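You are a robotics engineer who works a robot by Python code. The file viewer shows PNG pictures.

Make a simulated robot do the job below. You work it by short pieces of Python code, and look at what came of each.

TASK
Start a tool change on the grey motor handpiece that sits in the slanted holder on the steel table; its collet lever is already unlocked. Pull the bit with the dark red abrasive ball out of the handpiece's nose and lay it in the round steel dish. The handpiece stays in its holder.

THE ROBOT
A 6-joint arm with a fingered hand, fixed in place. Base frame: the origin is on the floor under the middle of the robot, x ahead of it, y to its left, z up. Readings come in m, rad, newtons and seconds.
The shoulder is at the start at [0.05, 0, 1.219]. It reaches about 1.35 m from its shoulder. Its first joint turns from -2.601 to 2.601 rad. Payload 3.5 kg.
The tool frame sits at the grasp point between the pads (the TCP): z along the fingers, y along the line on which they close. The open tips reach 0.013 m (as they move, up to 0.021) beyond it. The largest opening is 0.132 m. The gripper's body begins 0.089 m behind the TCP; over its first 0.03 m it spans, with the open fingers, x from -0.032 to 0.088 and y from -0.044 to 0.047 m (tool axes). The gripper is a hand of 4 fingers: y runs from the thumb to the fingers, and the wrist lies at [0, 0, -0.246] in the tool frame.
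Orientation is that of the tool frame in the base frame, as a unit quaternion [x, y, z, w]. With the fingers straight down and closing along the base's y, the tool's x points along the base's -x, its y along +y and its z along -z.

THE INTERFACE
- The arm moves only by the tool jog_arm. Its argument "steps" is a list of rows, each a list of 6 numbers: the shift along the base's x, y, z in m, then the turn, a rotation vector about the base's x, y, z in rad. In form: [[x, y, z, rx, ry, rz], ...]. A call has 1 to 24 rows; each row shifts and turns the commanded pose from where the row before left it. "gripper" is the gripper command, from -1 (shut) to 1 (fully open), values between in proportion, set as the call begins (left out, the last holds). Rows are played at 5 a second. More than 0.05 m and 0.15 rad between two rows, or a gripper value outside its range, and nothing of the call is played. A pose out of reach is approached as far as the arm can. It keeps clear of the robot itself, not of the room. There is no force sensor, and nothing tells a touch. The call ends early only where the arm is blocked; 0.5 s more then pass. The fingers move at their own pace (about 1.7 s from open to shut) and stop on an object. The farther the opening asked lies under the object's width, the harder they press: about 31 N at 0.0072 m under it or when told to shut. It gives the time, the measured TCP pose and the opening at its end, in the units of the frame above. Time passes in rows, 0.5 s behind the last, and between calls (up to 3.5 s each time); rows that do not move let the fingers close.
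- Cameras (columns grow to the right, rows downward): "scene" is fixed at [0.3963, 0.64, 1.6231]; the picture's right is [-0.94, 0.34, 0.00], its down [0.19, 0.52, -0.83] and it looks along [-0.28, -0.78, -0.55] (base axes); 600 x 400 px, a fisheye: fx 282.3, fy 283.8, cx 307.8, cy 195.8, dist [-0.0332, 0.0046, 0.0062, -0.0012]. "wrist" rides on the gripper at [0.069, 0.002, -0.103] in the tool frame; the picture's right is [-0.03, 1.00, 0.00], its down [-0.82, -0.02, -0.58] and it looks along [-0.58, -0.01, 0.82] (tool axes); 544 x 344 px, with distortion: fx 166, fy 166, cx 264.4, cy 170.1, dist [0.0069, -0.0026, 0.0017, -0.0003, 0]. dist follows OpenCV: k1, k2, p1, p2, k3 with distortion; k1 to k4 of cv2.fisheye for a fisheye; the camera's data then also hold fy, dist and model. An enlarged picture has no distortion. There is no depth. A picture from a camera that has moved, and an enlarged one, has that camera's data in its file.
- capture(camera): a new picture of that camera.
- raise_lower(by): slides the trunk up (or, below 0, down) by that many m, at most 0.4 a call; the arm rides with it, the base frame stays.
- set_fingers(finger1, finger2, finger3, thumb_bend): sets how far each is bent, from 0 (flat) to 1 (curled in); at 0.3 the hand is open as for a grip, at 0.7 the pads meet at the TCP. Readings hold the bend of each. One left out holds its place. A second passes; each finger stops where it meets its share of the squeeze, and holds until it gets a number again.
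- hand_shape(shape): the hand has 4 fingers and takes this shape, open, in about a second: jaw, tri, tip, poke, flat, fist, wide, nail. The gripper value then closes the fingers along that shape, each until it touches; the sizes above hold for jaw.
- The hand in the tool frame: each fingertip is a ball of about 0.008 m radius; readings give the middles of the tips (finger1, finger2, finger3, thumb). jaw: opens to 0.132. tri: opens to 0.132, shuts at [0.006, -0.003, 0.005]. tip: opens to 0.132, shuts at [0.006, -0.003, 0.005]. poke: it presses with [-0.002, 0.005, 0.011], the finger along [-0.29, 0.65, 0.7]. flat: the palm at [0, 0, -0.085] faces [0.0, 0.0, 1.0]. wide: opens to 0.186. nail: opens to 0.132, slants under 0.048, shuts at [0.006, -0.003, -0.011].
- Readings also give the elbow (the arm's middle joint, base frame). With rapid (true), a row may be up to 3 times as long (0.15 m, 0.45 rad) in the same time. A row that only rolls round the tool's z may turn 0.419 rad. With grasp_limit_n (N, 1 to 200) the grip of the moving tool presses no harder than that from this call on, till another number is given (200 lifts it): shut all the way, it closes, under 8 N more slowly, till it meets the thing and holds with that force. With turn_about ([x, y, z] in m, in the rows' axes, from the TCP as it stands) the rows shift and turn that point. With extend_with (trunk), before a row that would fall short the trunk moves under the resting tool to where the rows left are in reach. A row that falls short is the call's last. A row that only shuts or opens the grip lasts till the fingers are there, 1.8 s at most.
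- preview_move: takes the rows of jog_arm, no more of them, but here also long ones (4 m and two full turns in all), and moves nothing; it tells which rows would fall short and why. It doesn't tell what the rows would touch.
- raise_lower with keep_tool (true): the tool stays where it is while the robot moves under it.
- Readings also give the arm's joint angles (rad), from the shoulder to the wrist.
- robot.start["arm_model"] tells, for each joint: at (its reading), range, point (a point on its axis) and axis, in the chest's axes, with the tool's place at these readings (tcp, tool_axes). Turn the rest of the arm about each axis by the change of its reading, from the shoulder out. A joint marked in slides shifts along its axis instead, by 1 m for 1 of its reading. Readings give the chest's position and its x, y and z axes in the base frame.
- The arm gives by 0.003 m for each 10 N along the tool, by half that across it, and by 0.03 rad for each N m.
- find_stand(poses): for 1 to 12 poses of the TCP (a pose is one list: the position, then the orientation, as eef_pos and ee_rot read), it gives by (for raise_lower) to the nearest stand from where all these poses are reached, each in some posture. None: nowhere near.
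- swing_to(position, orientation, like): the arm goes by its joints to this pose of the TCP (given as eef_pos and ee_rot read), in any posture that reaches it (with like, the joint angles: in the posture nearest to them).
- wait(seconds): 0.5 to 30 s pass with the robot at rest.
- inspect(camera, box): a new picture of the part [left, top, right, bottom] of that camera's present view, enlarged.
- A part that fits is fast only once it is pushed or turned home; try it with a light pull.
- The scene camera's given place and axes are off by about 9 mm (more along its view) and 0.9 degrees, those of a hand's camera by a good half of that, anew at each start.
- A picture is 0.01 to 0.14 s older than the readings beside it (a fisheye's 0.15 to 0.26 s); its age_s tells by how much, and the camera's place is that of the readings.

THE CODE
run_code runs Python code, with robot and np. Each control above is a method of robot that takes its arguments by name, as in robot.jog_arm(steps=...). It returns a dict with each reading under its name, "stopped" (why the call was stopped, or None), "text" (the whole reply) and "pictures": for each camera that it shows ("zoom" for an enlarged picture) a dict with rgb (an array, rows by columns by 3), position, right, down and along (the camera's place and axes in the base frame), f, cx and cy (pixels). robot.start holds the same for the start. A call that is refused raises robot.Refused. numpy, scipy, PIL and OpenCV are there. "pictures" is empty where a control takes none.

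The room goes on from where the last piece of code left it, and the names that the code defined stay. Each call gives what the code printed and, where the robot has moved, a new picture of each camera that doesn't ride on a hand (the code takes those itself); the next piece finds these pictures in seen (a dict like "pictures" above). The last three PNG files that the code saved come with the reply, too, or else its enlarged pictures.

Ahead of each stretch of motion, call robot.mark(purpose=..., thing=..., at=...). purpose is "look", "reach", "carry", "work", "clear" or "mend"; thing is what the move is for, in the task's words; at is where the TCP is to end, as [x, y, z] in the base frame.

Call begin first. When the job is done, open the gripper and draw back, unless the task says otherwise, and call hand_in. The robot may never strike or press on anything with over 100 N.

Request:
begin()

```text
The code runs in /workdir/runs/start0.
time_s: 0.0
eef_pos: [0.9458, 0.192, 0.9725]
ee_rot: [0.0, 1.0, 0.0, 0.0]
grip_width: 0.1319
shape: jaw
bend: [0.3, 0.3, 0.3, 0.3]
fingertips: [[0.0175, 0.0744, 0.0044], [-0.0183, 0.0748, 0.0051], [-0.0179, -0.0737, 0.0049], [0.0174, -0.0733, 0.0054]]
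joint angles: [-0.211, 0.0, 0.194, 0.243, 0.0, -1.571, -1.36]
elbow: [0.8485, 0.1687, 1.2205]
trunk travel left (down, up): [-0.884, 0.086]
chest position: [0.0004, 0.001, 1.2196]
chest axes: [[1.0, 0.0, 0.0], [0.0, 1.0, 0.0], [0.0, 0.0, 1.0]]
at 0 s; pictures: scene
```

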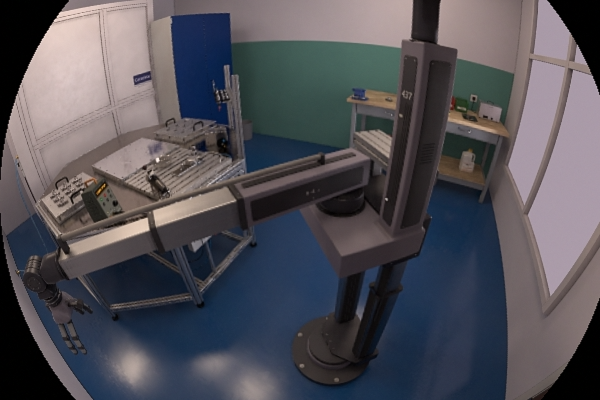

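```python
import json
from PIL import Image
s=robot.start
for k,v in s.items():
    if k not in('pictures',): print(k,v)
for k,v in s['pictures'].items():
    print(k,{a:b for a,b in v.items() if a!='rgb'})
r=robot.inspect(camera='scene',box=[30,110,250,260])
z=r['pictures']['zoom'];print({a:b for a,b in z.items() if a!='rgb'}, z['rgb'].shape)
Image.fromarray(z['rgb']).save('a.png')
r=robot.inspect(camera='scene',box=[115,140,205,200])
z=r['pictures']['zoom'];print({a:b for a,b in z.items() if a!='rgb'}, z['rgb'].shape)
Image.fromarray(z['rgb']).save('b.png')
r=robot.capture(camera='wrist')
z=r['pictures']['wrist'];print({a:b for a,b in z.items() if a!='rgb'}, z['rgb'].shape)
Image.fromarray(z['rgb']).save('c.png')
```

```text
stopped None
text time_s: 0.0
eef_pos: [0.9458, 0.192, 0.9725]
ee_rot: [0.0, 1.0, 0.0, 0.0]
grip_width: 0.1319
shape: jaw
bend: [0.3, 0.3, 0.3, 0.3]
fingertips: [[0.0175, 0.0744, 0.0044], [-0.0183, 0.0748, 0.0051], [-0.0179, -0.0737, 0.0049], [0.0174, -0.0733, 0.0054]]
joint angles: [-0.211, 0.0, 0.194, 0.243, 0.0, -1.571, -1.36]
elbow: [0.8485, 0.1687, 1.2205]
trunk travel left (down, up): [-0.884, 0.086]
chest position: [0.0004, 0.001, 1.2196]
chest axes: [[1.0, 0.0, 0.0], [0.0, 1.0, 0.0], [0.0, 0.0, 1.0]]
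time_s 0.0
eef_pos [0.9458, 0.192, 0.9725]
ee_rot [0.0, 1.0, 0.0, 0.0]
grip_width 0.1319
shape jaw
bend [0.3, 0.3, 0.3, 0.3]
fingertips [[0.0175, 0.0744, 0.0044], [-0.0183, 0.0748, 0.0051], [-0.0179, -0.0737, 0.0049], [0.0174, -0.0733, 0.0054]]
joint angles [-0.211, 0.0, 0.194, 0.243, 0.0, -1.571, -1.36]
elbow [0.8485, 0.1687, 1.2205]
trunk travel left (down, up) [-0.884, 0.086]
chest position [0.0004, 0.001, 1.2196]
chest axes [[1.0, 0.0, 0.0], [0.0, 1.0, 0.0], [0.0, 0.0, 1.0]]
arm_model {'at': [-0.21188, 0.0, 0.19286, 0.24243, -0.00017, -1.5708, -1.35891], 'range': [[-2.56563, 2.56563], [0.0, 0.0], [0.0, 0.31416], [0.0, 0.31416], [-2.86234, 2.86234], [-2.00713, 2.00713], [-3.00197, 3.00197]], 'point': [[0.05, 0.0, -0.11], [0.05, 0.0, 0.0], [0.5906, 0.1163, 0.0], [0.8471, 0.1715, 0.0], [0.8471, 0.1715, 0.0], [0.9448, 0.1925, 0.0], [0.9448, 0.1925, -0.065]], 'axis': [[0.0, 0.0, -1.0], [0.0, 0.0, 0.0], [0.9776, 0.2103, 0.0], [0.9776, 0.2103, 0.0], [0.9776, 0.2103, 0.0], [0.2103, -0.9776, 0.0001], [0.0, -0.0001, -1.0]], 'slides': [False, False, True, True, False, False, False], 'tcp': [0.9448, 0.1925, -0.2464], 'tool_axes': [[-1.0, 0.0, 0.0], [0.0, 1.0, -0.0001], [0.0, -0.0001, -1.0]]}
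scene {'position': array([0.3963, 0.64  , 1.6231]), 'right': array([-0.9401,  0.3408,  0.    ]), 'down': array([ 0.1882,  0.5192, -0.8337]), 'along': array([-0.2841, -0.7838, -0.5523]), 'f': 282.3, 'cx': 307.8, 'cy': 195.8, 'fy': 283.8, 'dist': array([-0.0332,  0.0046,  0.0062, -0.0012]), 'model': 'fisheye', 'age_s': 0.211}
wrist {'position': array([0.8751, 0.1952, 1.0757]), 'right': array([ 2.390e-02,  9.997e-01, -1.000e-04]), 'down': array([ 0.8162, -0.0194,  0.5775]), 'along': array([ 0.5773, -0.0138, -0.8164]), 'f': 166.0, 'cx': 264.4, 'cy': 170.1, 'fy': 166.0, 'dist': array([ 0.0069, -0.0026,  0.0017, -0.0003,  0.    ]), 'model': 'radial', 'age_s': 0.07}
{'position': array([0.3963, 0.64  , 1.6231]), 'right': array([-0.9401,  0.3408,  0.    ]), 'down': array([ 0.1882,  0.5192, -0.8337]), 'along': array([-0.2841, -0.7838, -0.5523]), 'f': 405.7, 'cx': 684.2, 'cy': 328.4, 'age_s': 0.211} (600, 600, 3)
{'position': array([0.3963, 0.64  , 1.6231]), 'right': array([-0.9401,  0.3408,  0.    ]), 'down': array([ 0.1882,  0.5192, -0.8337]), 'along': array([-0.2841, -0.7838, -0.5523]), 'f': 1296.6, 'cx': 1096.1, 'cy': 446.1, 'age_s': 0.211} (600, 600, 3)
{'position': array([0.8751, 0.1952, 1.0757]), 'right': array([ 2.390e-02,  9.997e-01, -1.000e-04]), 'down': array([ 0.8162, -0.0194,  0.5775]), 'along': array([ 0.5773, -0.0138, -0.8164]), 'f': 166.0, 'cx': 264.4, 'cy': 170.1, 'fy': 166.0, 'dist': array([ 0.0069, -0.0026,  0.0017, -0.0003,  0.    ]), 'model': 'radial', 'age_s': 0.07} (344, 544, 3)
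at 0 s; pictures: a.png, b.png, c.png
```

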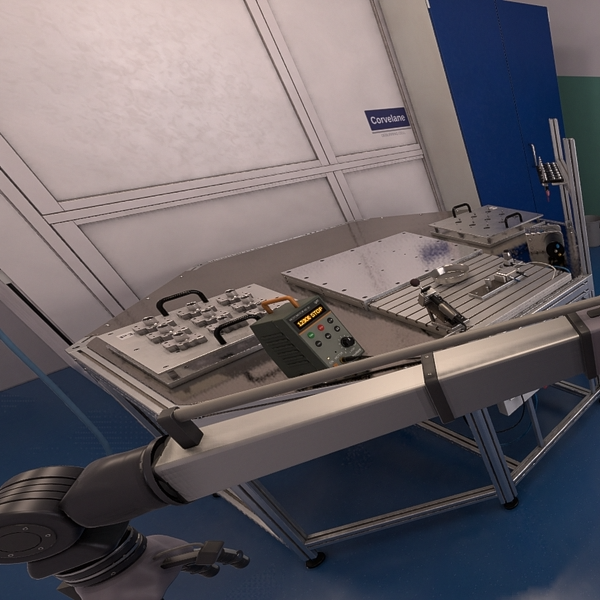

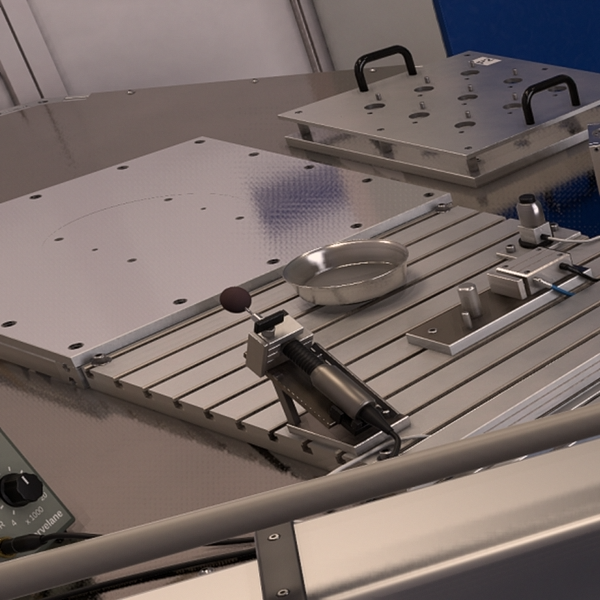

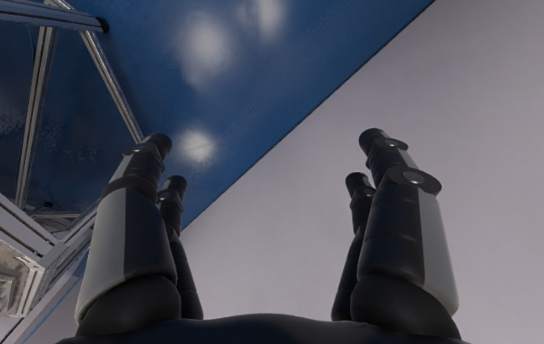

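```python
def show(z,name):
    Image.fromarray(z['rgb']).save(name)
def meta(z): return {a:b for a,b in z.items() if a!='rgb'}
Z={}
r=robot.inspect(camera='scene',box=[138,160,178,200]); Z['hp']=r['pictures']['zoom']; show(Z['hp'],'a.png'); print(meta(Z['hp']))
r=robot.inspect(camera='scene',box=[140,160,162,182]); Z['hp2']=r['pictures']['zoom']; show(Z['hp2'],'b.png'); print(meta(Z['hp2']))
r=robot.inspect(camera='scene',box=[90,60,260,230]); Z['t']=r['pictures']['zoom']; show(Z['t'],'c.png'); print(meta(Z['t']))
```

```text
{'position': array([0.3963, 0.64  , 1.6231]), 'right': array([-0.9401,  0.3408,  0.    ]), 'down': array([ 0.1882,  0.5192, -0.8337]), 'along': array([-0.2841, -0.7838, -0.5523]), 'f': 2238.3, 'cx': 1643.5, 'cy': 445.6, 'age_s': 0.211}
{'position': array([0.3963, 0.64  , 1.6231]), 'right': array([-0.9401,  0.3408,  0.    ]), 'down': array([ 0.1882,  0.5192, -0.8337]), 'along': array([-0.2841, -0.7838, -0.5523]), 'f': 2238.3, 'cx': 1715.1, 'cy': 524.6, 'age_s': 0.211}
{'position': array([0.3963, 0.64  , 1.6231]), 'right': array([-0.9401,  0.3408,  0.    ]), 'down': array([ 0.1882,  0.5192, -0.8337]), 'along': array([-0.2841, -0.7838, -0.5523]), 'f': 623.3, 'cx': 707.1, 'cy': 470.3, 'age_s': 0.211}
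at 0 s; pictures: a.png, b.png, c.png
```

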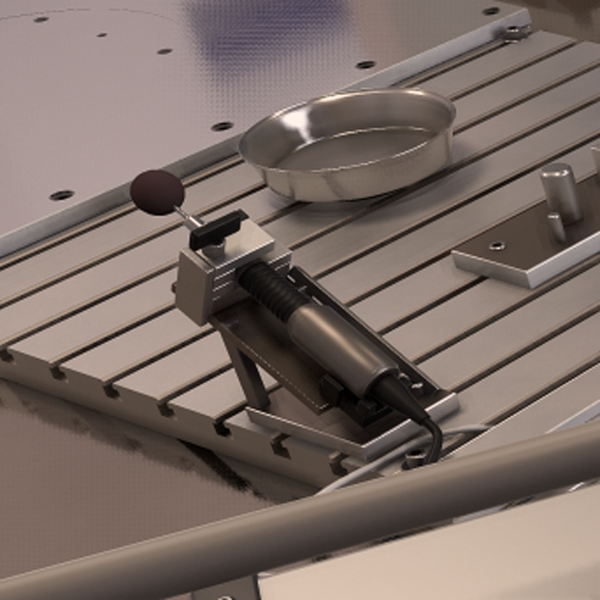

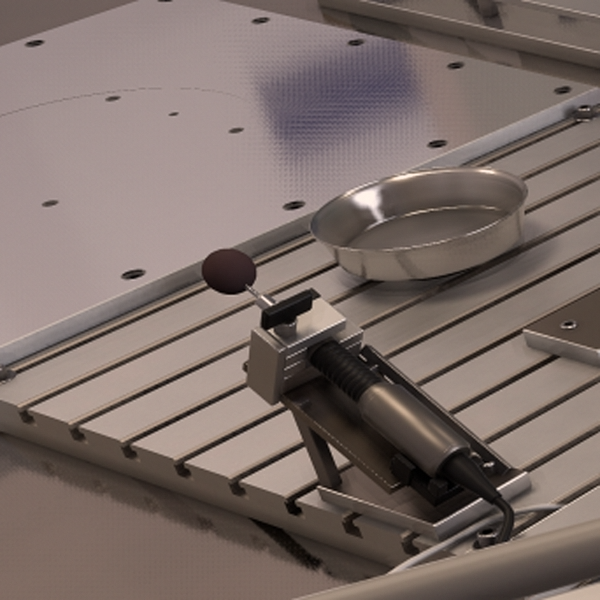

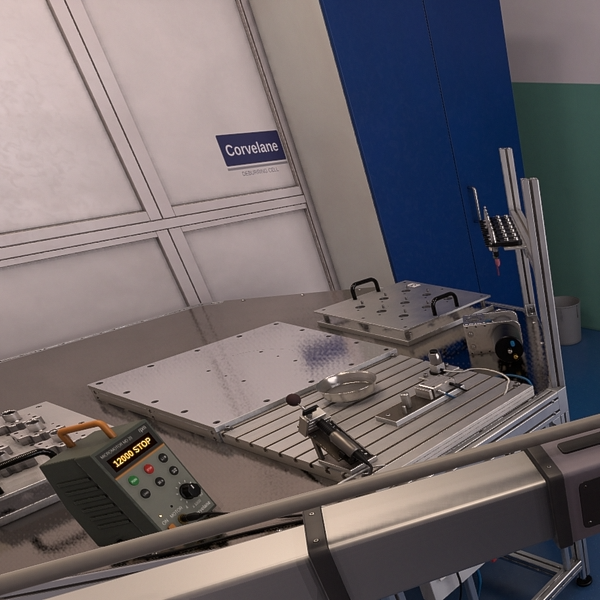

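```python
import cv2
from scipy.spatial.transform import Rotation as Rot
np.set_printoptions(precision=4,suppress=True)
def ray(z,u,v):
    f=z['f'];fy=z.get('fy',f)
    if z.get('model')=='fisheye':
        K=np.array([[f,0,z['cx']],[0,fy,z['cy']],[0,0,1.]])
        x,y=cv2.fisheye.undistortPoints(np.array([[[u,v]]],float),K,np.array(z['dist'],float))[0,0]
    elif z.get('model')=='radial':
        K=np.array([[f,0,z['cx']],[0,fy,z['cy']],[0,0,1.]])
        x,y=cv2.undistortPoints(np.array([[[u,v]]],float),K,np.array(z['dist'],float))[0,0]
    else:
        x=(u-z['cx'])/f;y=(v-z['cy'])/fy
    d=np.array(z['along'])+x*np.array(z['right'])+y*np.array(z['down'])
    return np.array(z['position']),d/np.linalg.norm(d)
def atz(z,u,v,h):
    o,d=ray(z,u,v);return o+d*(h-o[2])/d[2]
def proj(z,P):
    P=np.array(P)-z['position'];c=np.array([P@z['right'],P@z['down'],P@z['along']])
    f=z['f'];fy=z.get('fy',f);K=np.array([[f,0,z['cx']],[0,fy,z['cy']],[0,0,1.]])
    if z.get('model')=='fisheye':
        return cv2.fisheye.projectPoints(c.reshape(1,1,3),np.zeros(3),np.zeros(3),K,np.array(z['dist'],float))[0][0,0]
    if z.get('model')=='radial':
        return cv2.projectPoints(c.reshape(1,1,3),np.zeros(3),np.zeros(3),K,np.array(z['dist'],float))[0][0,0]
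    return np.array([f*c[0]/c[2]+z['cx'],fy*c[1]/c[2]+z['cy']])
S0=robot.start['pictures']['scene']
print('feet',atz(S0,115,318,0),atz(S0,200,305,0),atz(S0,253,244,0))
for h in (0.7,0.8,0.9,1.0):
    print(h,'ball',atz(Z['hp'],157,192,h),'dish',atz(Z['hp'],350,150,h),'base',atz(Z['hp'],368,455,h), 'corner',atz(S0,36,203,h),atz(S0,245,165,h))
r=robot.inspect(camera='scene',box=[10,150,280,340]); Z['l']=r['pictures']['zoom']; show(Z['l'],'a.png')
Image.fromarray(S0['rgb']).resize((1800,1200),Image.LANCZOS).save('b.png')
```

```text
feet [ 1.468  -0.6127  0.    ] [ 0.7533 -0.6145  0.    ] [ 0.2468 -1.1315  0.    ]
0.7 ball [ 1.0393 -1.5152  0.7   ] dish [ 0.8855 -1.5505  0.7   ] base [ 0.8155 -0.9807  0.7   ] corner [ 2.1988 -1.3748  0.7   ] [ 0.2135 -1.2053  0.7   ]
0.8 ball [ 0.9696 -1.2818  0.8   ] dish [ 0.8325 -1.3132  0.8   ] base [ 0.7701 -0.8051  0.8   ] corner [ 2.0036 -1.1565  0.8   ] [ 0.2333 -1.0054  0.8   ]
0.9 ball [ 0.9    -1.0483  0.9   ] dish [ 0.7795 -1.0759  0.9   ] base [ 0.7247 -0.6296  0.9   ] corner [ 1.8083 -0.9382  0.9   ] [ 0.2531 -0.8055  0.9   ]
1.0 ball [ 0.8303 -0.8148  1.    ] dish [ 0.7265 -0.8386  1.    ] base [ 0.6793 -0.454   1.    ] corner [ 1.613 -0.72   1.   ] [ 0.2729 -0.6056  1.    ]
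at 0 s; pictures: a.png, b.png
```

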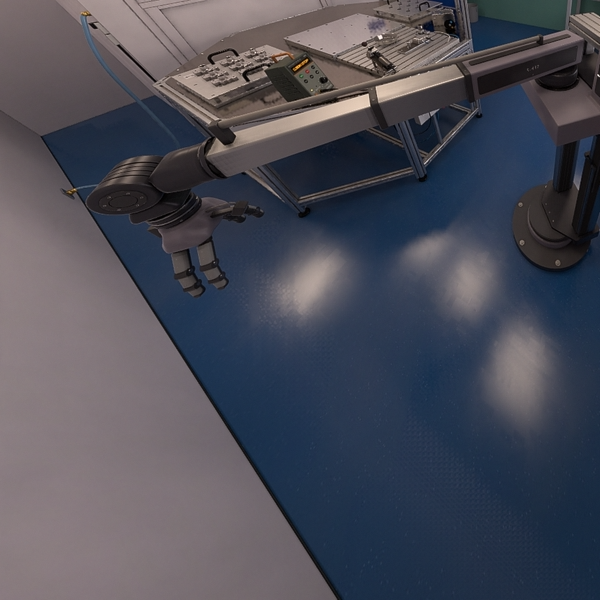

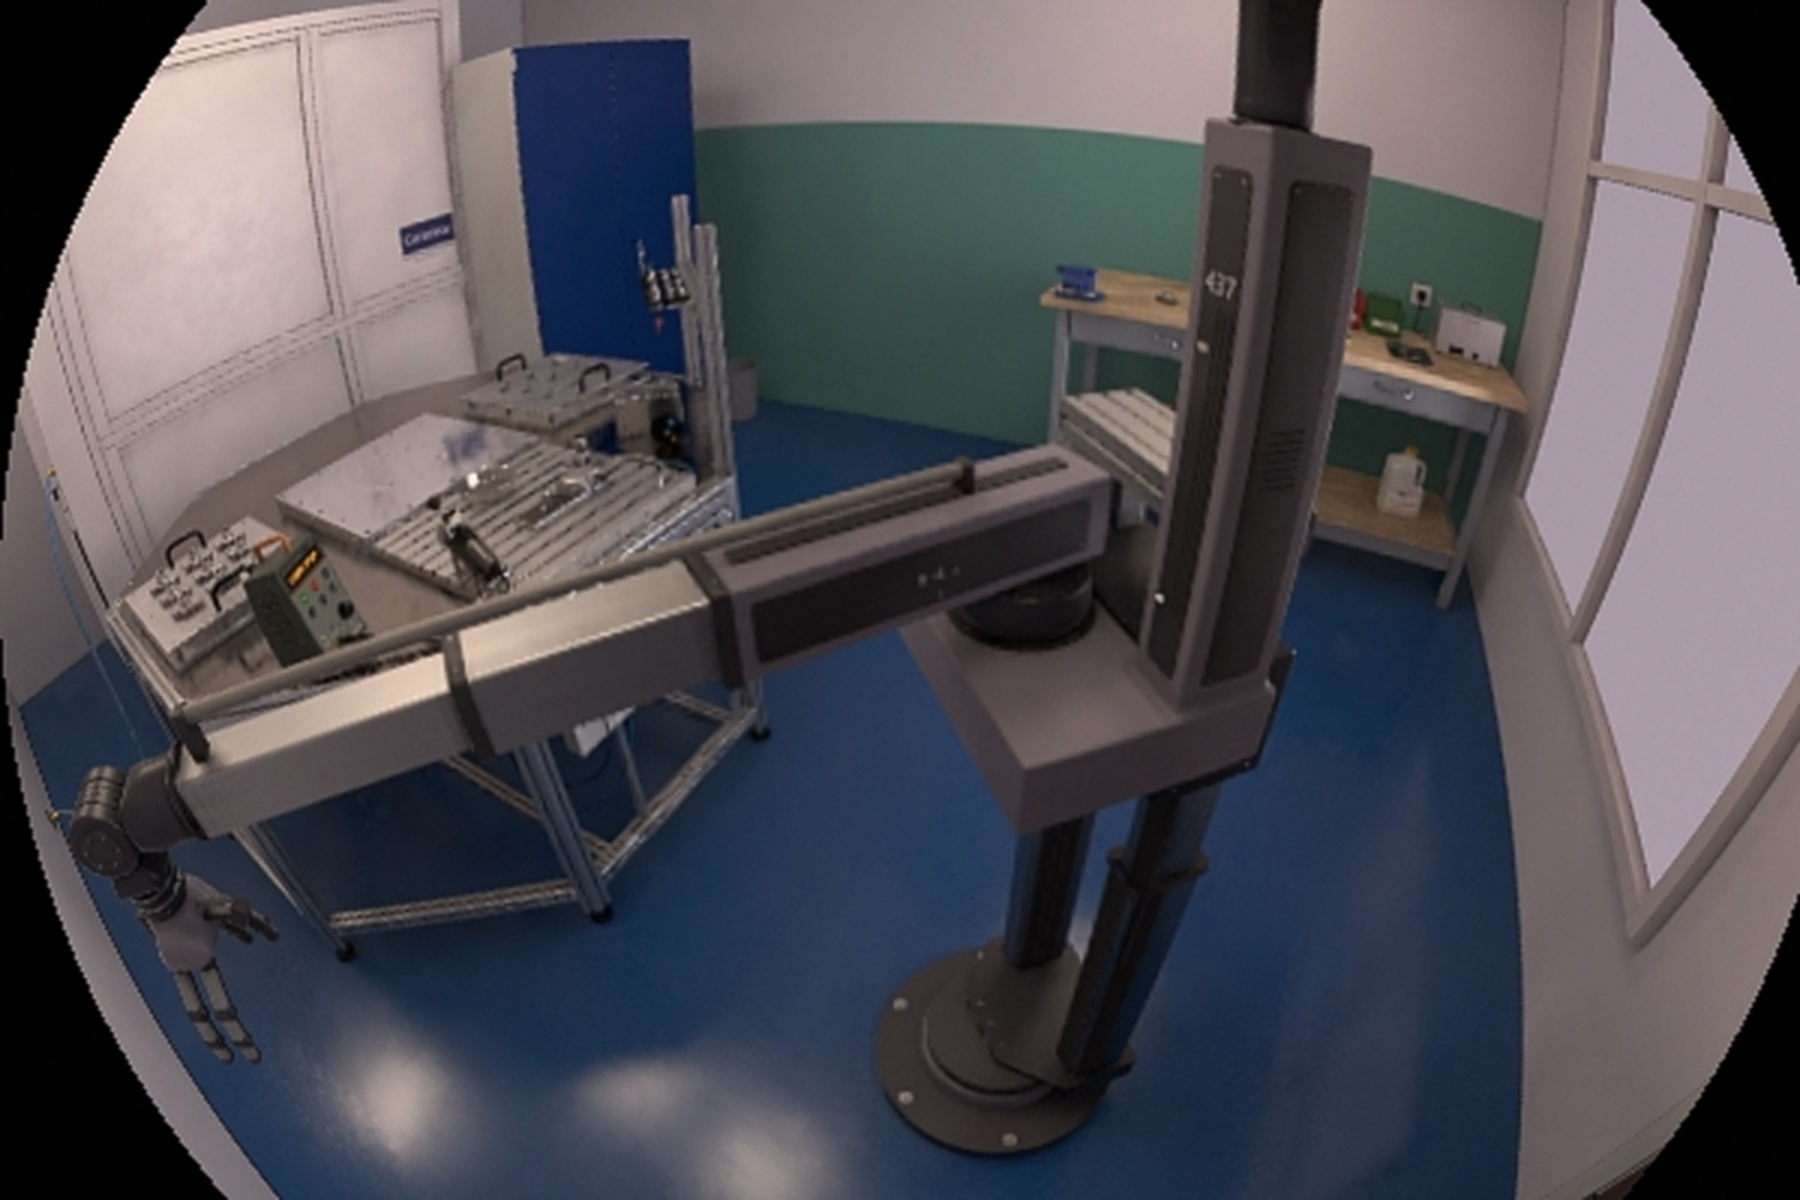

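```python
from PIL import ImageDraw
r=robot.inspect(camera='scene',box=[140,140,280,320]); Z['legs']=r['pictures']['zoom']
r=robot.inspect(camera='scene',box=[200,130,270,255]); Z['leg3']=r['pictures']['zoom']
r=robot.inspect(camera='scene',box=[25,190,135,330]); Z['leg1']=r['pictures']['zoom']
for key,n in(('legs','a.png'),('leg3','b.png'),('leg1','c.png')):
    z=Z[key]
    im=Image.fromarray(z['rgb']).resize((1200,1200),Image.LANCZOS);d=ImageDraw.Draw(im)
    for F in([1.468,-0.6127],[0.7533,-0.6145],[0.2468,-1.1315]):
        for h in np.arange(0,1.15,0.1):
            p=proj(z,F+[h])*2;d.ellipse([p[0]-3,p[1]-3,p[0]+3,p[1]+3],fill='red');d.text((p[0]+5,p[1]),'%.1f'%h,fill='yellow')
    im.save(n)
```

```text
at 0 s; pictures: a.png, b.png, c.png
```

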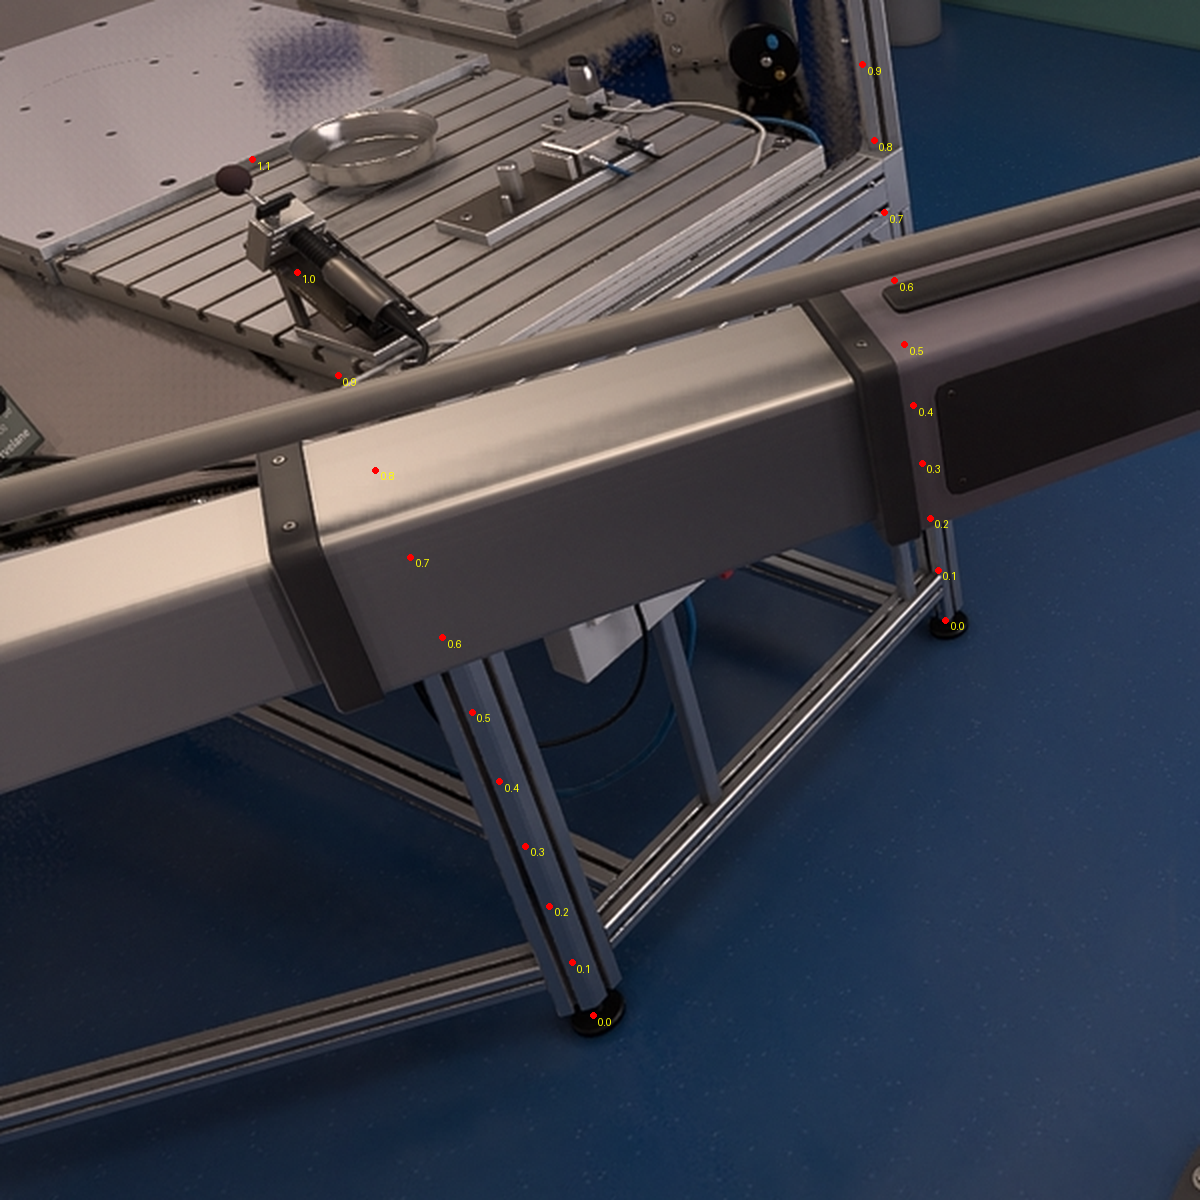

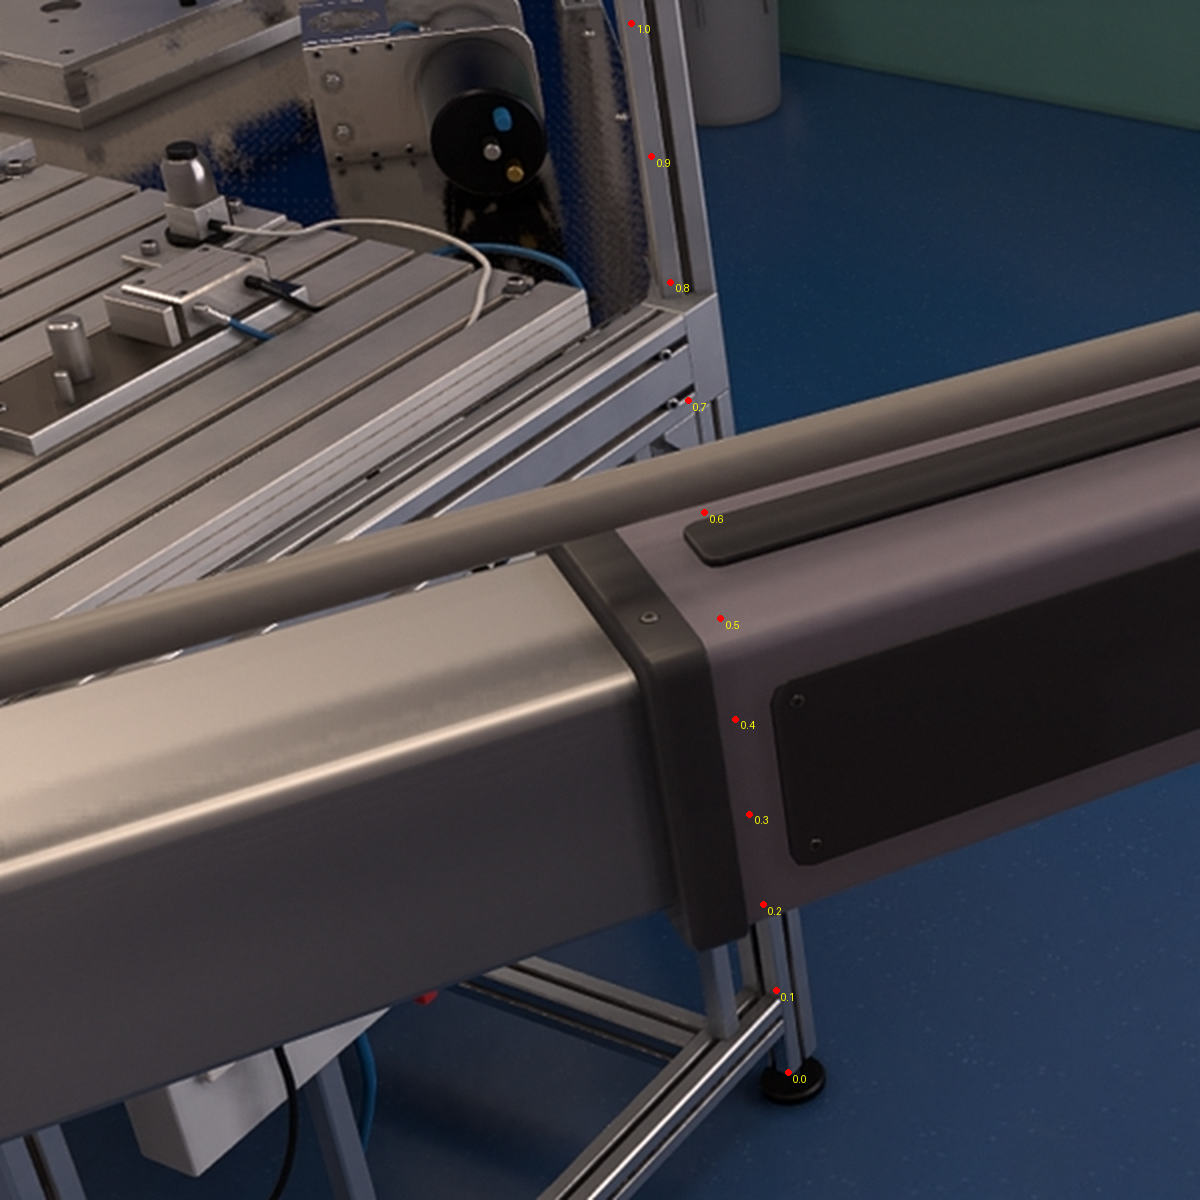

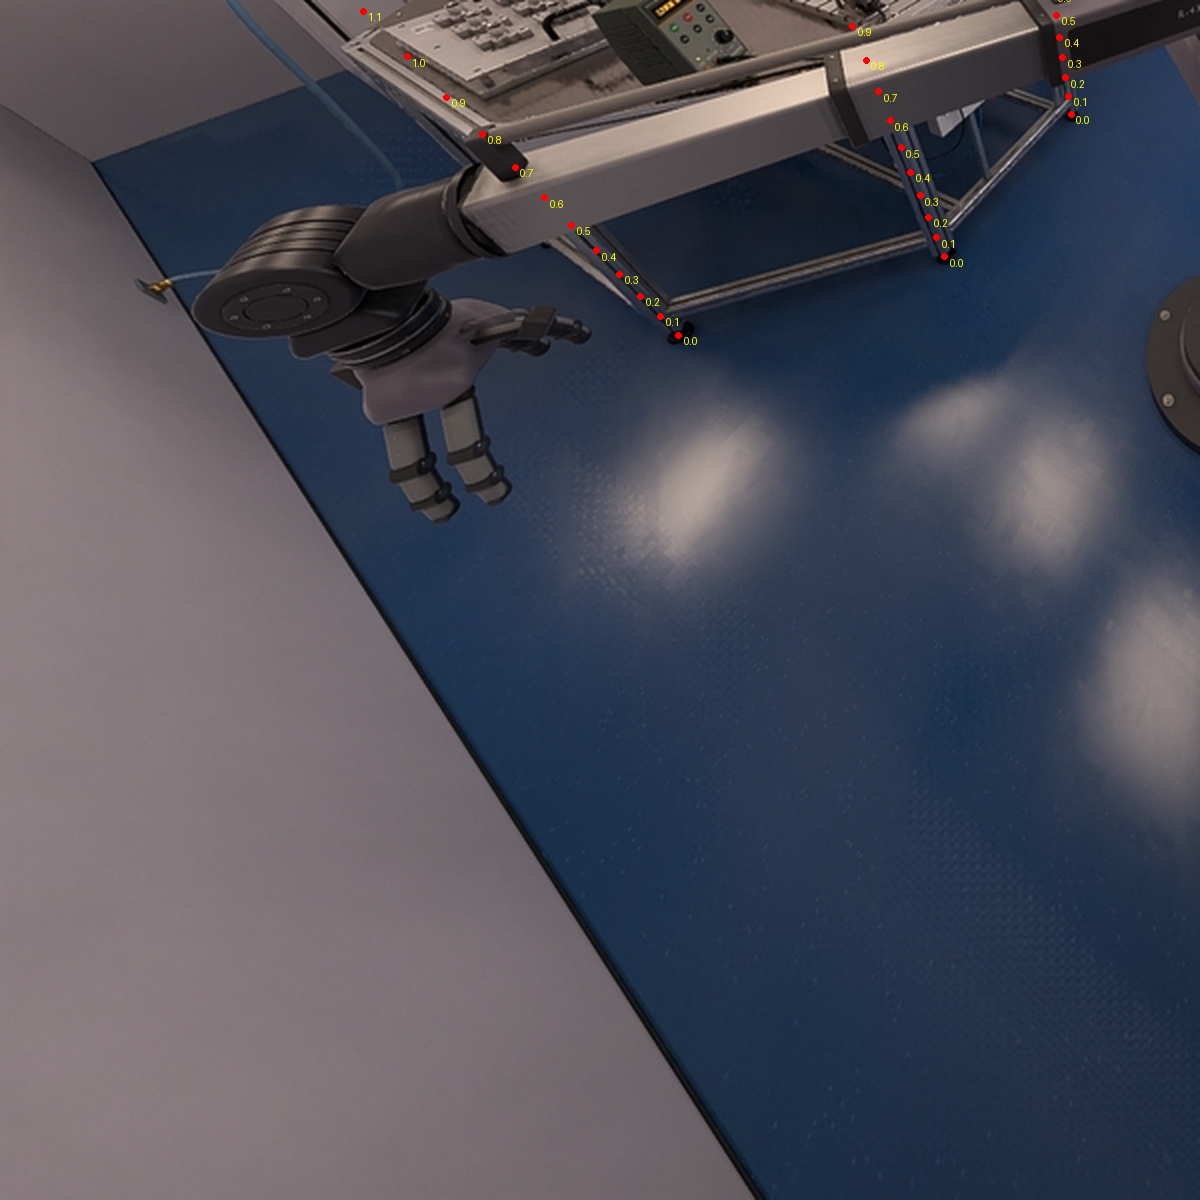

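```python
r=robot.inspect(camera='scene',box=[40,285,105,365]); Z['hand']=r['pictures']['zoom']
z=Z['hand']
def Rm(q): return Rot.from_quat(q).as_matrix()
R0=Rm(s['ee_rot']);p0=np.array(s['eef_pos'])
im=Image.fromarray(z['rgb']).resize((1200,1200),Image.LANCZOS);d=ImageDraw.Draw(im)
for t in s['fingertips']+[[0,0,-0.246]]:
    p=proj(z,p0+R0@np.array(t))*2;d.ellipse([p[0]-3,p[1]-3,p[0]+3,p[1]+3],fill='red')
im.save('a.png')
r=robot.inspect(camera='scene',box=[280,290,390,395]); z=r['pictures']['zoom']
im=Image.fromarray(z['rgb']).resize((1200,1200),Image.LANCZOS);d=ImageDraw.Draw(im)
for t in [[0,0,0],[0,0,0.02],[0.05,0,0],[0,0,0.3]]+[[0.25*np.cos(a),0.25*np.sin(a),0] for a in np.arange(0,6.28,0.3)]:
    p=proj(z,t)*2;d.ellipse([p[0]-3,p[1]-3,p[0]+3,p[1]+3],fill='red')
im.save('b.png')
z=Z['hp']
for h in (0.83,0.85,0.87,0.9):
    A=atz(z,247,410,h);B=atz(z,367,448,h);C=atz(z,457,392,h)
    print(h,A,B,C,(A-B)/np.linalg.norm(A-B),(C-B)/np.linalg.norm(C-B),np.linalg.norm(A-B),np.linalg.norm(C-B))
    n=(C-B)/np.linalg.norm(C-B);M=(B+C)/2
    for nm,(u,v) in dict(ball=(157,192),nose=(195,222),mid=(305,322),tail=(385,385)).items():
        o,dd=ray(z,u,v);P=o+dd*((M-o)@n)/(dd@n);print('   ',nm,P,np.hypot(P[0]-.05,P[1]))
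    P=atz(z,348,133,h+0.02);print('   dish',P,np.hypot(P[0]-.05,P[1]))
print(robot.preview_move(steps=[[0,0,-0.02,0,0,0]]*10)['text'])
print(robot.preview_move(steps=[[0,0,0.02,0,0,0]]*5)['text'])
```

```text
0.83 [ 0.8369 -0.8382  0.83  ] [ 0.7579 -0.7616  0.83  ] [ 0.7088 -0.8154  0.83  ] [ 0.7175 -0.6966  0.    ] [-0.6742 -0.7385  0.    ] 0.11004002977088154 0.07291929176229082
    ball [ 0.8558 -0.9003  0.9634] 1.2082794250442161
    nose [ 0.8367 -0.8829  0.9469] 1.1825616964942918
    mid [ 0.785  -0.8356  0.888 ] 1.112861692951797
    tail [ 0.7443 -0.7985  0.853 ] 1.058147183299775
   dish [ 0.8109 -1.2287  0.85  ] 1.4452242063393885
0.85 [ 0.8258 -0.8009  0.85  ] [ 0.7488 -0.7262  0.85  ] [ 0.7009 -0.7787  0.85  ] [ 0.7175 -0.6966  0.    ] [-0.6742 -0.7385  0.    ] 0.10726509521607437 0.07108044945331864
    ball [ 0.8443 -0.8615  0.98  ] 1.171735521780639
    nose [ 0.8256 -0.8445  0.9639] 1.1466309245128559
    mid [ 0.7752 -0.7984  0.9065] 1.0785844703492853
    tail [ 0.7355 -0.7622  0.8724] 1.0251584765040322
   dish [ 0.8002 -1.1804  0.87  ] 1.3985720323818995
0.87 [ 0.8147 -0.7637  0.87  ] [ 0.7397 -0.6909  0.87  ] [ 0.693 -0.742  0.87 ] [ 0.7175 -0.6966  0.    ] [-0.6742 -0.7385  0.    ] 0.10449016066126719 0.06924160714434646
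    ball [ 0.8327 -0.8226  0.9966] 1.1354625518229808
    nose [ 0.8145 -0.8061  0.981 ] 1.110976660249153
    mid [ 0.7654 -0.7612  0.9251] 1.044600069960286
    tail [ 0.7268 -0.7259  0.8918] 0.9924767940477349
   dish [ 0.7894 -1.132   0.89  ] 1.3521237654346179
0.9 [ 0.798  -0.7077  0.9   ] [ 0.726  -0.6379  0.9   ] [ 0.6812 -0.687   0.9   ] [ 0.7175 -0.6966  0.    ] [-0.6742 -0.7385  0.    ] 0.10032775882905613 0.0664833436808881
    ball [ 0.8153 -0.7644  1.0216] 1.0816206693778616
    nose [ 0.7979 -0.7485  1.0065] 1.0580748048228878
    mid [ 0.7507 -0.7054  0.9529] 0.9942381268920243
    tail [ 0.7136 -0.6715  0.921 ] 0.9440996091762719
   dish [ 0.7733 -1.0595  0.92  ] 1.2828821139207751
would fall short: row 1, 2, 3, 4, 5, 6, 7, 8, 9, 10 (row 1: the arm can't take that pose from this posture; short by 0.02 m and 0.0 rad; the last pose is in reach with the trunk moved by -0.2 m; with extend_with the robot looks for a place from which the rows are in reach)
fingertips at the last pose, as now bent (base frame): [[0.927, 0.266, 0.768], [0.963, 0.266, 0.768], [0.963, 0.118, 0.768], [0.927, 0.118, 0.768]]
would fall short: row 1, 2, 3, 4, 5 (row 1: the arm can't take that pose from this posture; short by 0.02 m and 0.0 rad; no clear posture reaches the last pose from here; with extend_with the robot looks for a place from which the rows are in reach)
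fingertips at the last pose, as now bent (base frame): [[0.927, 0.266, 1.068], [0.963, 0.266, 1.068], [0.963, 0.118, 1.068], [0.927, 0.118, 1.068]]
at 0 s; pictures: scene, a.png, b.png
```

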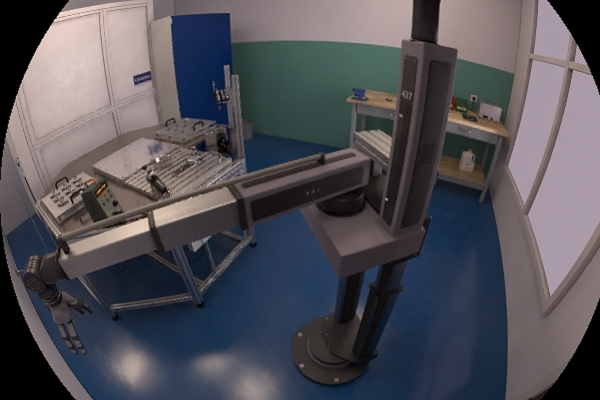

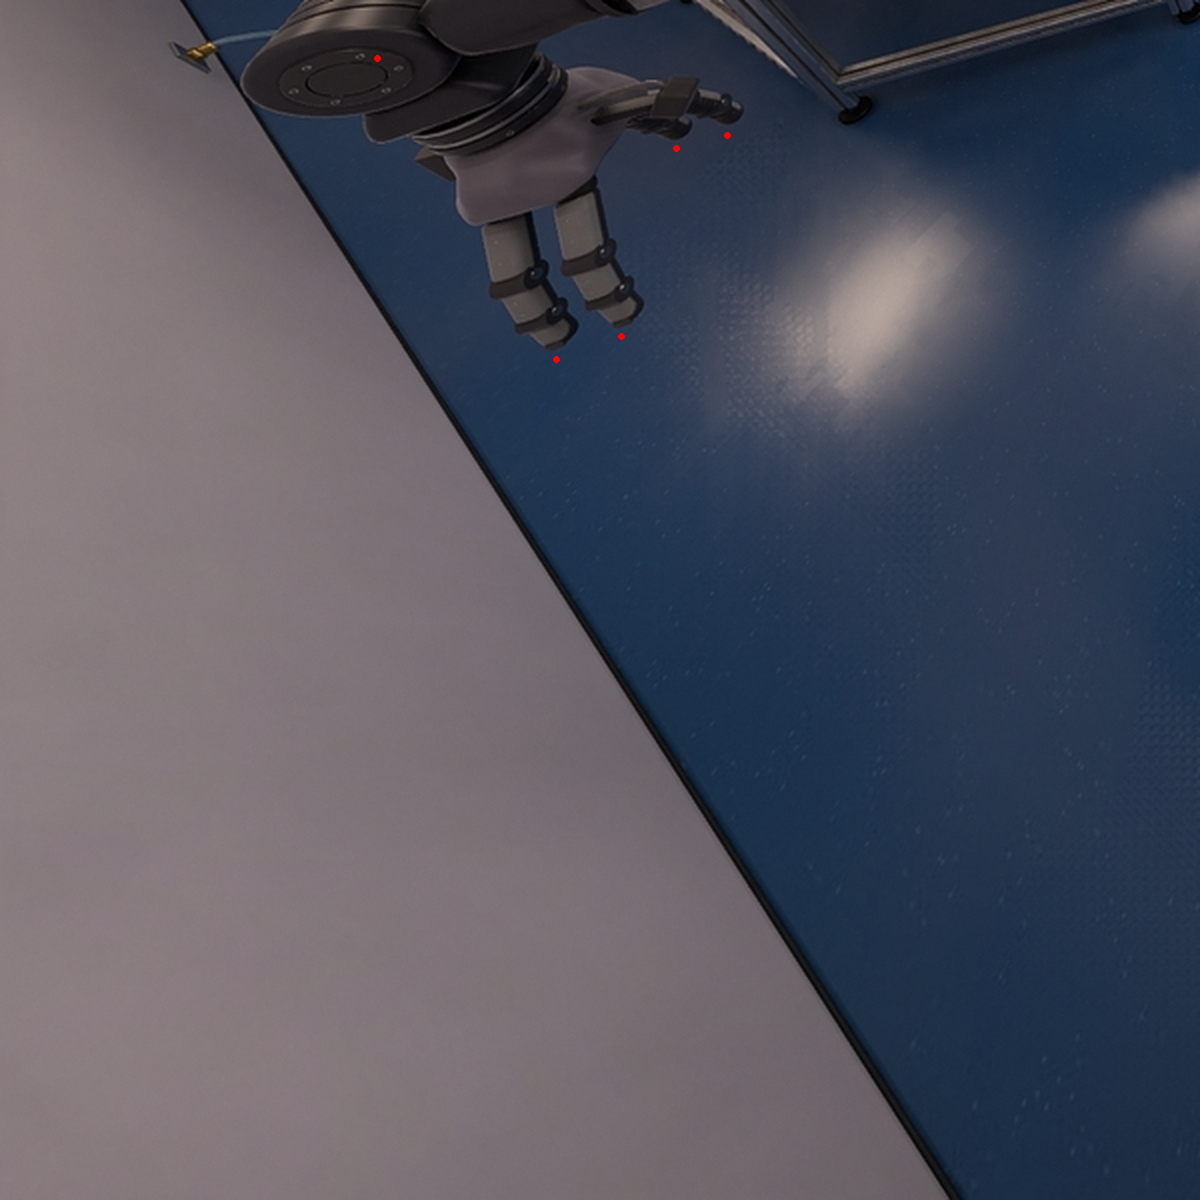

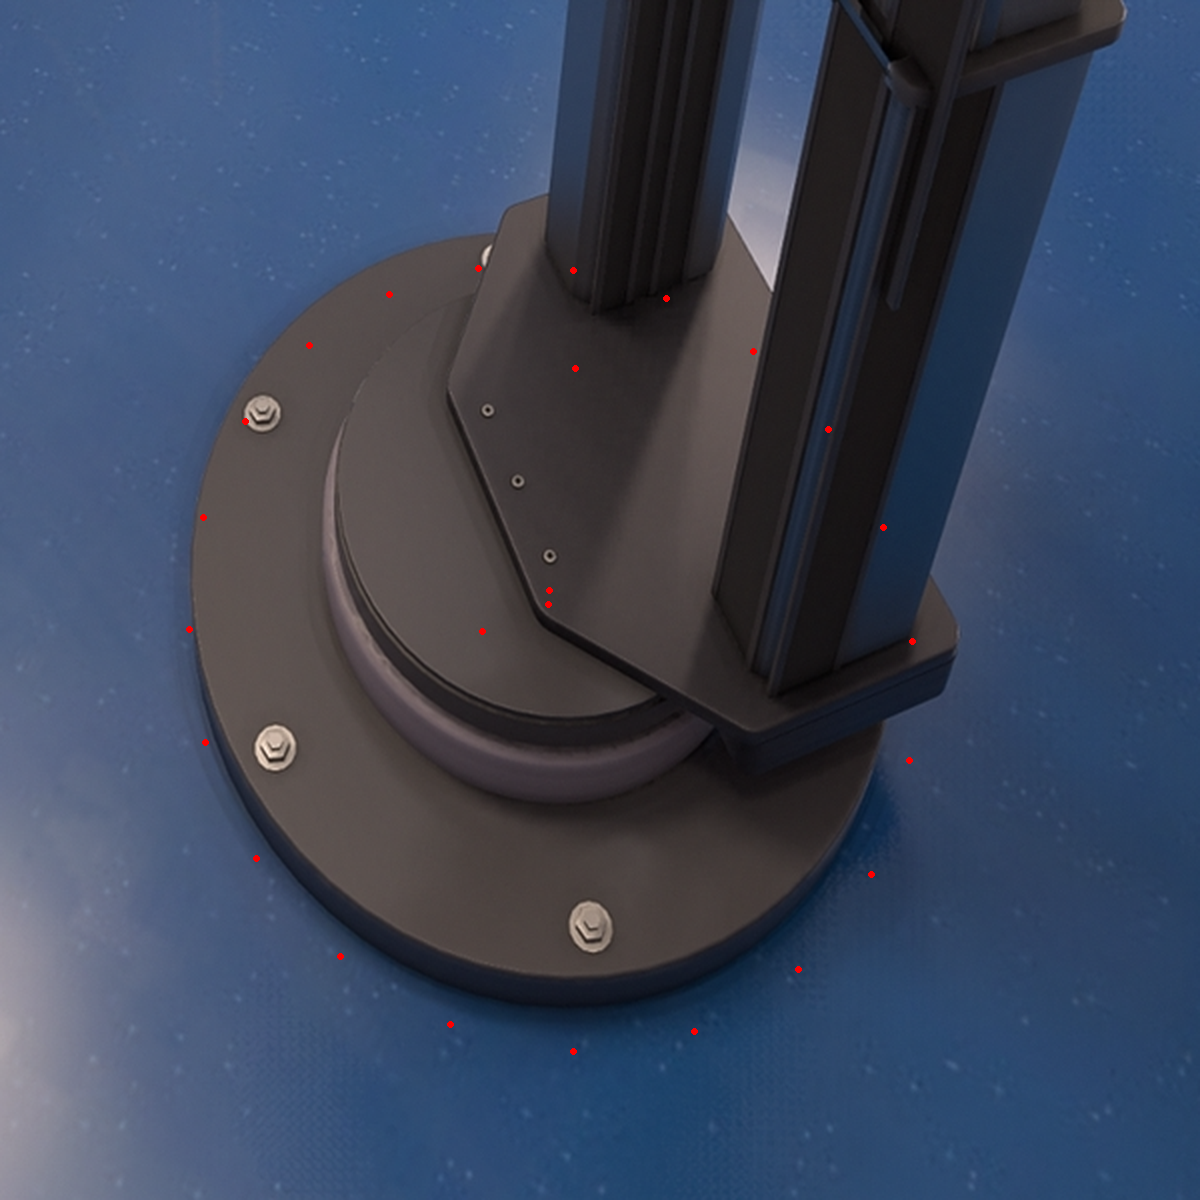

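```python
from scipy.optimize import least_squares
zb=z_base=r['pictures']['zoom'];zh=Z['hand']
print(zb['f'],zh['f'])
def corr(z,x):
    R=Rot.from_rotvec(x[:3]).as_matrix();w=dict(z)
    for k in('right','down','along'): w[k]=R@np.array(z[k])
    w['position']=np.array(z['position'])+x[3:6];return w
tips=[p0+R0@np.array(t) for t in s['fingertips']]
obs=[(zh,tips[0],(622,309)),(zh,tips[1],(557,332)),(zh,tips[2],(678,126)),(zh,tips[3],(727,110))]
rim=[(192,590),(240,392),(330,290),(440,238),(245,790),(380,923),(560,975),(740,922),(850,810)]
def res(x):
    e=[]
    for z,P,uv in obs: e+=list((proj(corr(z,x),P)*2-uv)/4)
    for u,v in rim:
        P=atz(corr(zb,x),u/2,v/2,0.025);e.append((np.hypot(P[0],P[1])-x[6])/0.003)
    return e+list(x[:3]/0.012)+list(x[3:6]/0.007)
sol=least_squares(res,[0,0,0,0,0,0,0.24]);xs=sol.x;print(xs,np.round(sol.fun,1))
zl=corr(Z['leg3'],xs);F=atz(zl,793/2,1085/2,0);print('foot',F)
for h in (0.76,0.78,0.8,0.82,0.84): print(h,proj(zl,[F[0],F[1],h])*2)
z=corr(Z['hp'],xs)
for h in (0.83,0.85,0.87):
    A=atz(z,247,410,h);B=atz(z,367,448,h);C=atz(z,457,392,h)
    print(h,A,B,C,(A-B)/np.linalg.norm(A-B),(C-B)/np.linalg.norm(C-B),np.linalg.norm(A-B),np.linalg.norm(C-B))
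    n=(C-B)/np.linalg.norm(C-B);M=(B+C)/2
    for nm,(u,v) in dict(ball=(157,192),nose=(195,222),mid=(305,322),tail=(385,385)).items():
        o,dd=ray(z,u,v);P=o+dd*((M-o)@n)/(dd@n);print('   ',nm,P,np.hypot(P[0]-.05,P[1]))
    P=atz(z,348,133,h+0.02);print('   dish',P,np.hypot(P[0]-.05,P[1]))
print(robot.preview_move(steps=[[0,0,-0.002,0,0,0]]*10)['text'])
```

```text
1083.0 346.2
[ 0.0109  0.0044  0.0067 -0.0005  0.0031 -0.0044  0.24  ] [-0.   0.   0.2 -0.2 -0.2 -0.   0.   0.7 -0.4 -0.7 -0.2  0.5  1.2  0.3
 -0.5 -0.8  0.5  0.9  0.4  0.6 -0.1  0.4 -0.6]
foot [ 0.2519 -1.07    0.    ]
0.76 [686.9283 331.5019]
0.78 [683.4767 306.9812]
0.8 [679.983  282.1612]
0.82 [676.4463 257.0364]
0.84 [672.866  231.6013]
0.83 [ 0.8304 -0.7828  0.83  ] [ 0.7536 -0.7107  0.83  ] [ 0.706  -0.7628  0.83  ] [ 0.729  -0.6845  0.    ] [-0.675  -0.7378  0.    ] 0.10525584737601705 0.07061580315164609
    ball [ 0.8507 -0.8473  0.9576] 1.1657770517650237
    nose [ 0.8318 -0.8301  0.9419] 1.1403034012696147
    mid [ 0.7807 -0.7834  0.8855] 1.071251587321081
    tail [ 0.7406 -0.7467  0.8522] 1.0170903969021086
   dish [ 0.8052 -1.1521  0.85  ] 1.3775445550875516
0.85 [ 0.8193 -0.7466  0.85  ] [ 0.7445 -0.6764  0.85  ] [ 0.6981 -0.7272  0.85  ] [ 0.729  -0.6845  0.    ] [-0.675  -0.7378  0.    ] 0.10258658219633791 0.06882500188799374
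    ball [ 0.8391 -0.8095  0.9744] 1.130518337400115
    nose [ 0.8207 -0.7927  0.9591] 1.105664998559878
    mid [ 0.7709 -0.7472  0.9041] 1.0382885602932674
    tail [ 0.7319 -0.7114  0.8717] 0.9854343020896853
   dish [ 0.7946 -1.1054  0.87  ] 1.3327441590871834
0.87 [ 0.8083 -0.7104  0.87  ] [ 0.7355 -0.6421  0.87  ] [ 0.6902 -0.6915  0.87  ] [ 0.729  -0.6845  0.    ] [-0.675  -0.7378  0.    ] 0.09991731701665853 0.06703420062434154
    ball [ 0.8276 -0.7717  0.9912] 1.0955504475835058
    nose [ 0.8097 -0.7554  0.9762] 1.0713237178723674
    mid [ 0.7612 -0.711   0.9227] 1.0056411769489761
    tail [ 0.7231 -0.6762  0.8911] 0.9541100694309027
   dish [ 0.7839 -1.0586  0.89  ] 1.2881675657576208
would fall short: row 2, 4, 6, 8, 10 (row 2: the arm can't take that pose from this posture; short by 0.004 m and 0.0 rad; no clear posture reaches the last pose from here; with extend_with the robot looks for a place from which the rows are in reach)
fingertips at the last pose, as now bent (base frame): [[0.927, 0.266, 0.948], [0.963, 0.266, 0.948], [0.963, 0.118, 0.948], [0.927, 0.118, 0.948]]
at 0 s; pictures: scene
```

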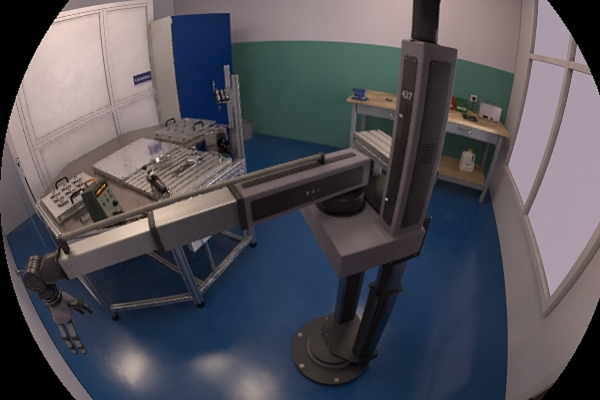

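```python
u=np.array([0.8958,0.192,0]);u/=np.linalg.norm(u)
print(robot.preview_move(steps=[list(u*0.02)+[0,0,0]]*24)['text'])
def pose(az,rad,zs,phi,roll):
    # az: azimuth, rad: wrist radius, zs: shoulder height, phi: pitch below horizontal, roll 0 = camera underneath
    e=np.array([np.cos(az),np.sin(az),0]);t=np.array([-np.sin(az),np.cos(az),0]);up=np.array([0,0,1.])
    zt=e*np.cos(phi)-up*np.sin(phi);yt=t;xt=np.cross(yt,zt)
    R=np.c_[xt,yt,zt]@Rot.from_rotvec([0,0,roll]).as_matrix()
    W=np.array([0.05,0,zs])+e*rad
    return W+0.2464*zt,R
print(pose(0.211,0.916,1.219,np.pi/2,0.211))
for rad in (1.05,1.1,1.11,1.13,1.2):
    for phi in (0.3,0.8):
        p,R=pose(-0.95,rad,1.0,phi,np.pi)
        print(rad,phi,p,robot.find_stand(poses=[list(p)+list(Rot.from_matrix(R).as_quat())])['text'][:200])
```

```text
would fall short: row 11, 12, 13, 14, 15, 16, 17, 18, 19, 20, 21, 22, 23, 24 (row 11: joint 2, 3 at its end (1 is at the shoulder); short by 0.023 m and 0.0 rad; no clear posture reaches the last pose from here; with extend_with the robot looks for a place from which the rows are in reach)
fingertips at the last pose, as now bent (base frame): [[1.397, 0.367, 0.968], [1.433, 0.367, 0.968], [1.433, 0.219, 0.968], [1.397, 0.219, 0.968]]
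(array([0.9457, 0.1918, 0.9726]), array([[-1., -0.,  0.],
       [-0.,  1.,  0.],
       [-0.,  0., -1.]]))
1.05 0.3 [ 0.7977 -1.0456  0.9272] by: None
1.05 0.8 [ 0.7606 -0.9937  0.8232] by: None
1.1 0.3 [ 0.8268 -1.0862  0.9272] by: None
1.1 0.8 [ 0.7897 -1.0344  0.8232] by: None
1.11 0.3 [ 0.8326 -1.0944  0.9272] by: None
1.11 0.8 [ 0.7955 -1.0425  0.8232] by: None
1.13 0.3 [ 0.8442 -1.1106  0.9272] by: None
1.13 0.8 [ 0.8072 -1.0588  0.8232] by: None
1.2 0.3 [ 0.8849 -1.1676  0.9272] by: None
1.2 0.8 [ 0.8479 -1.1157  0.8232] by: None
at 0 s; pictures: scene
```

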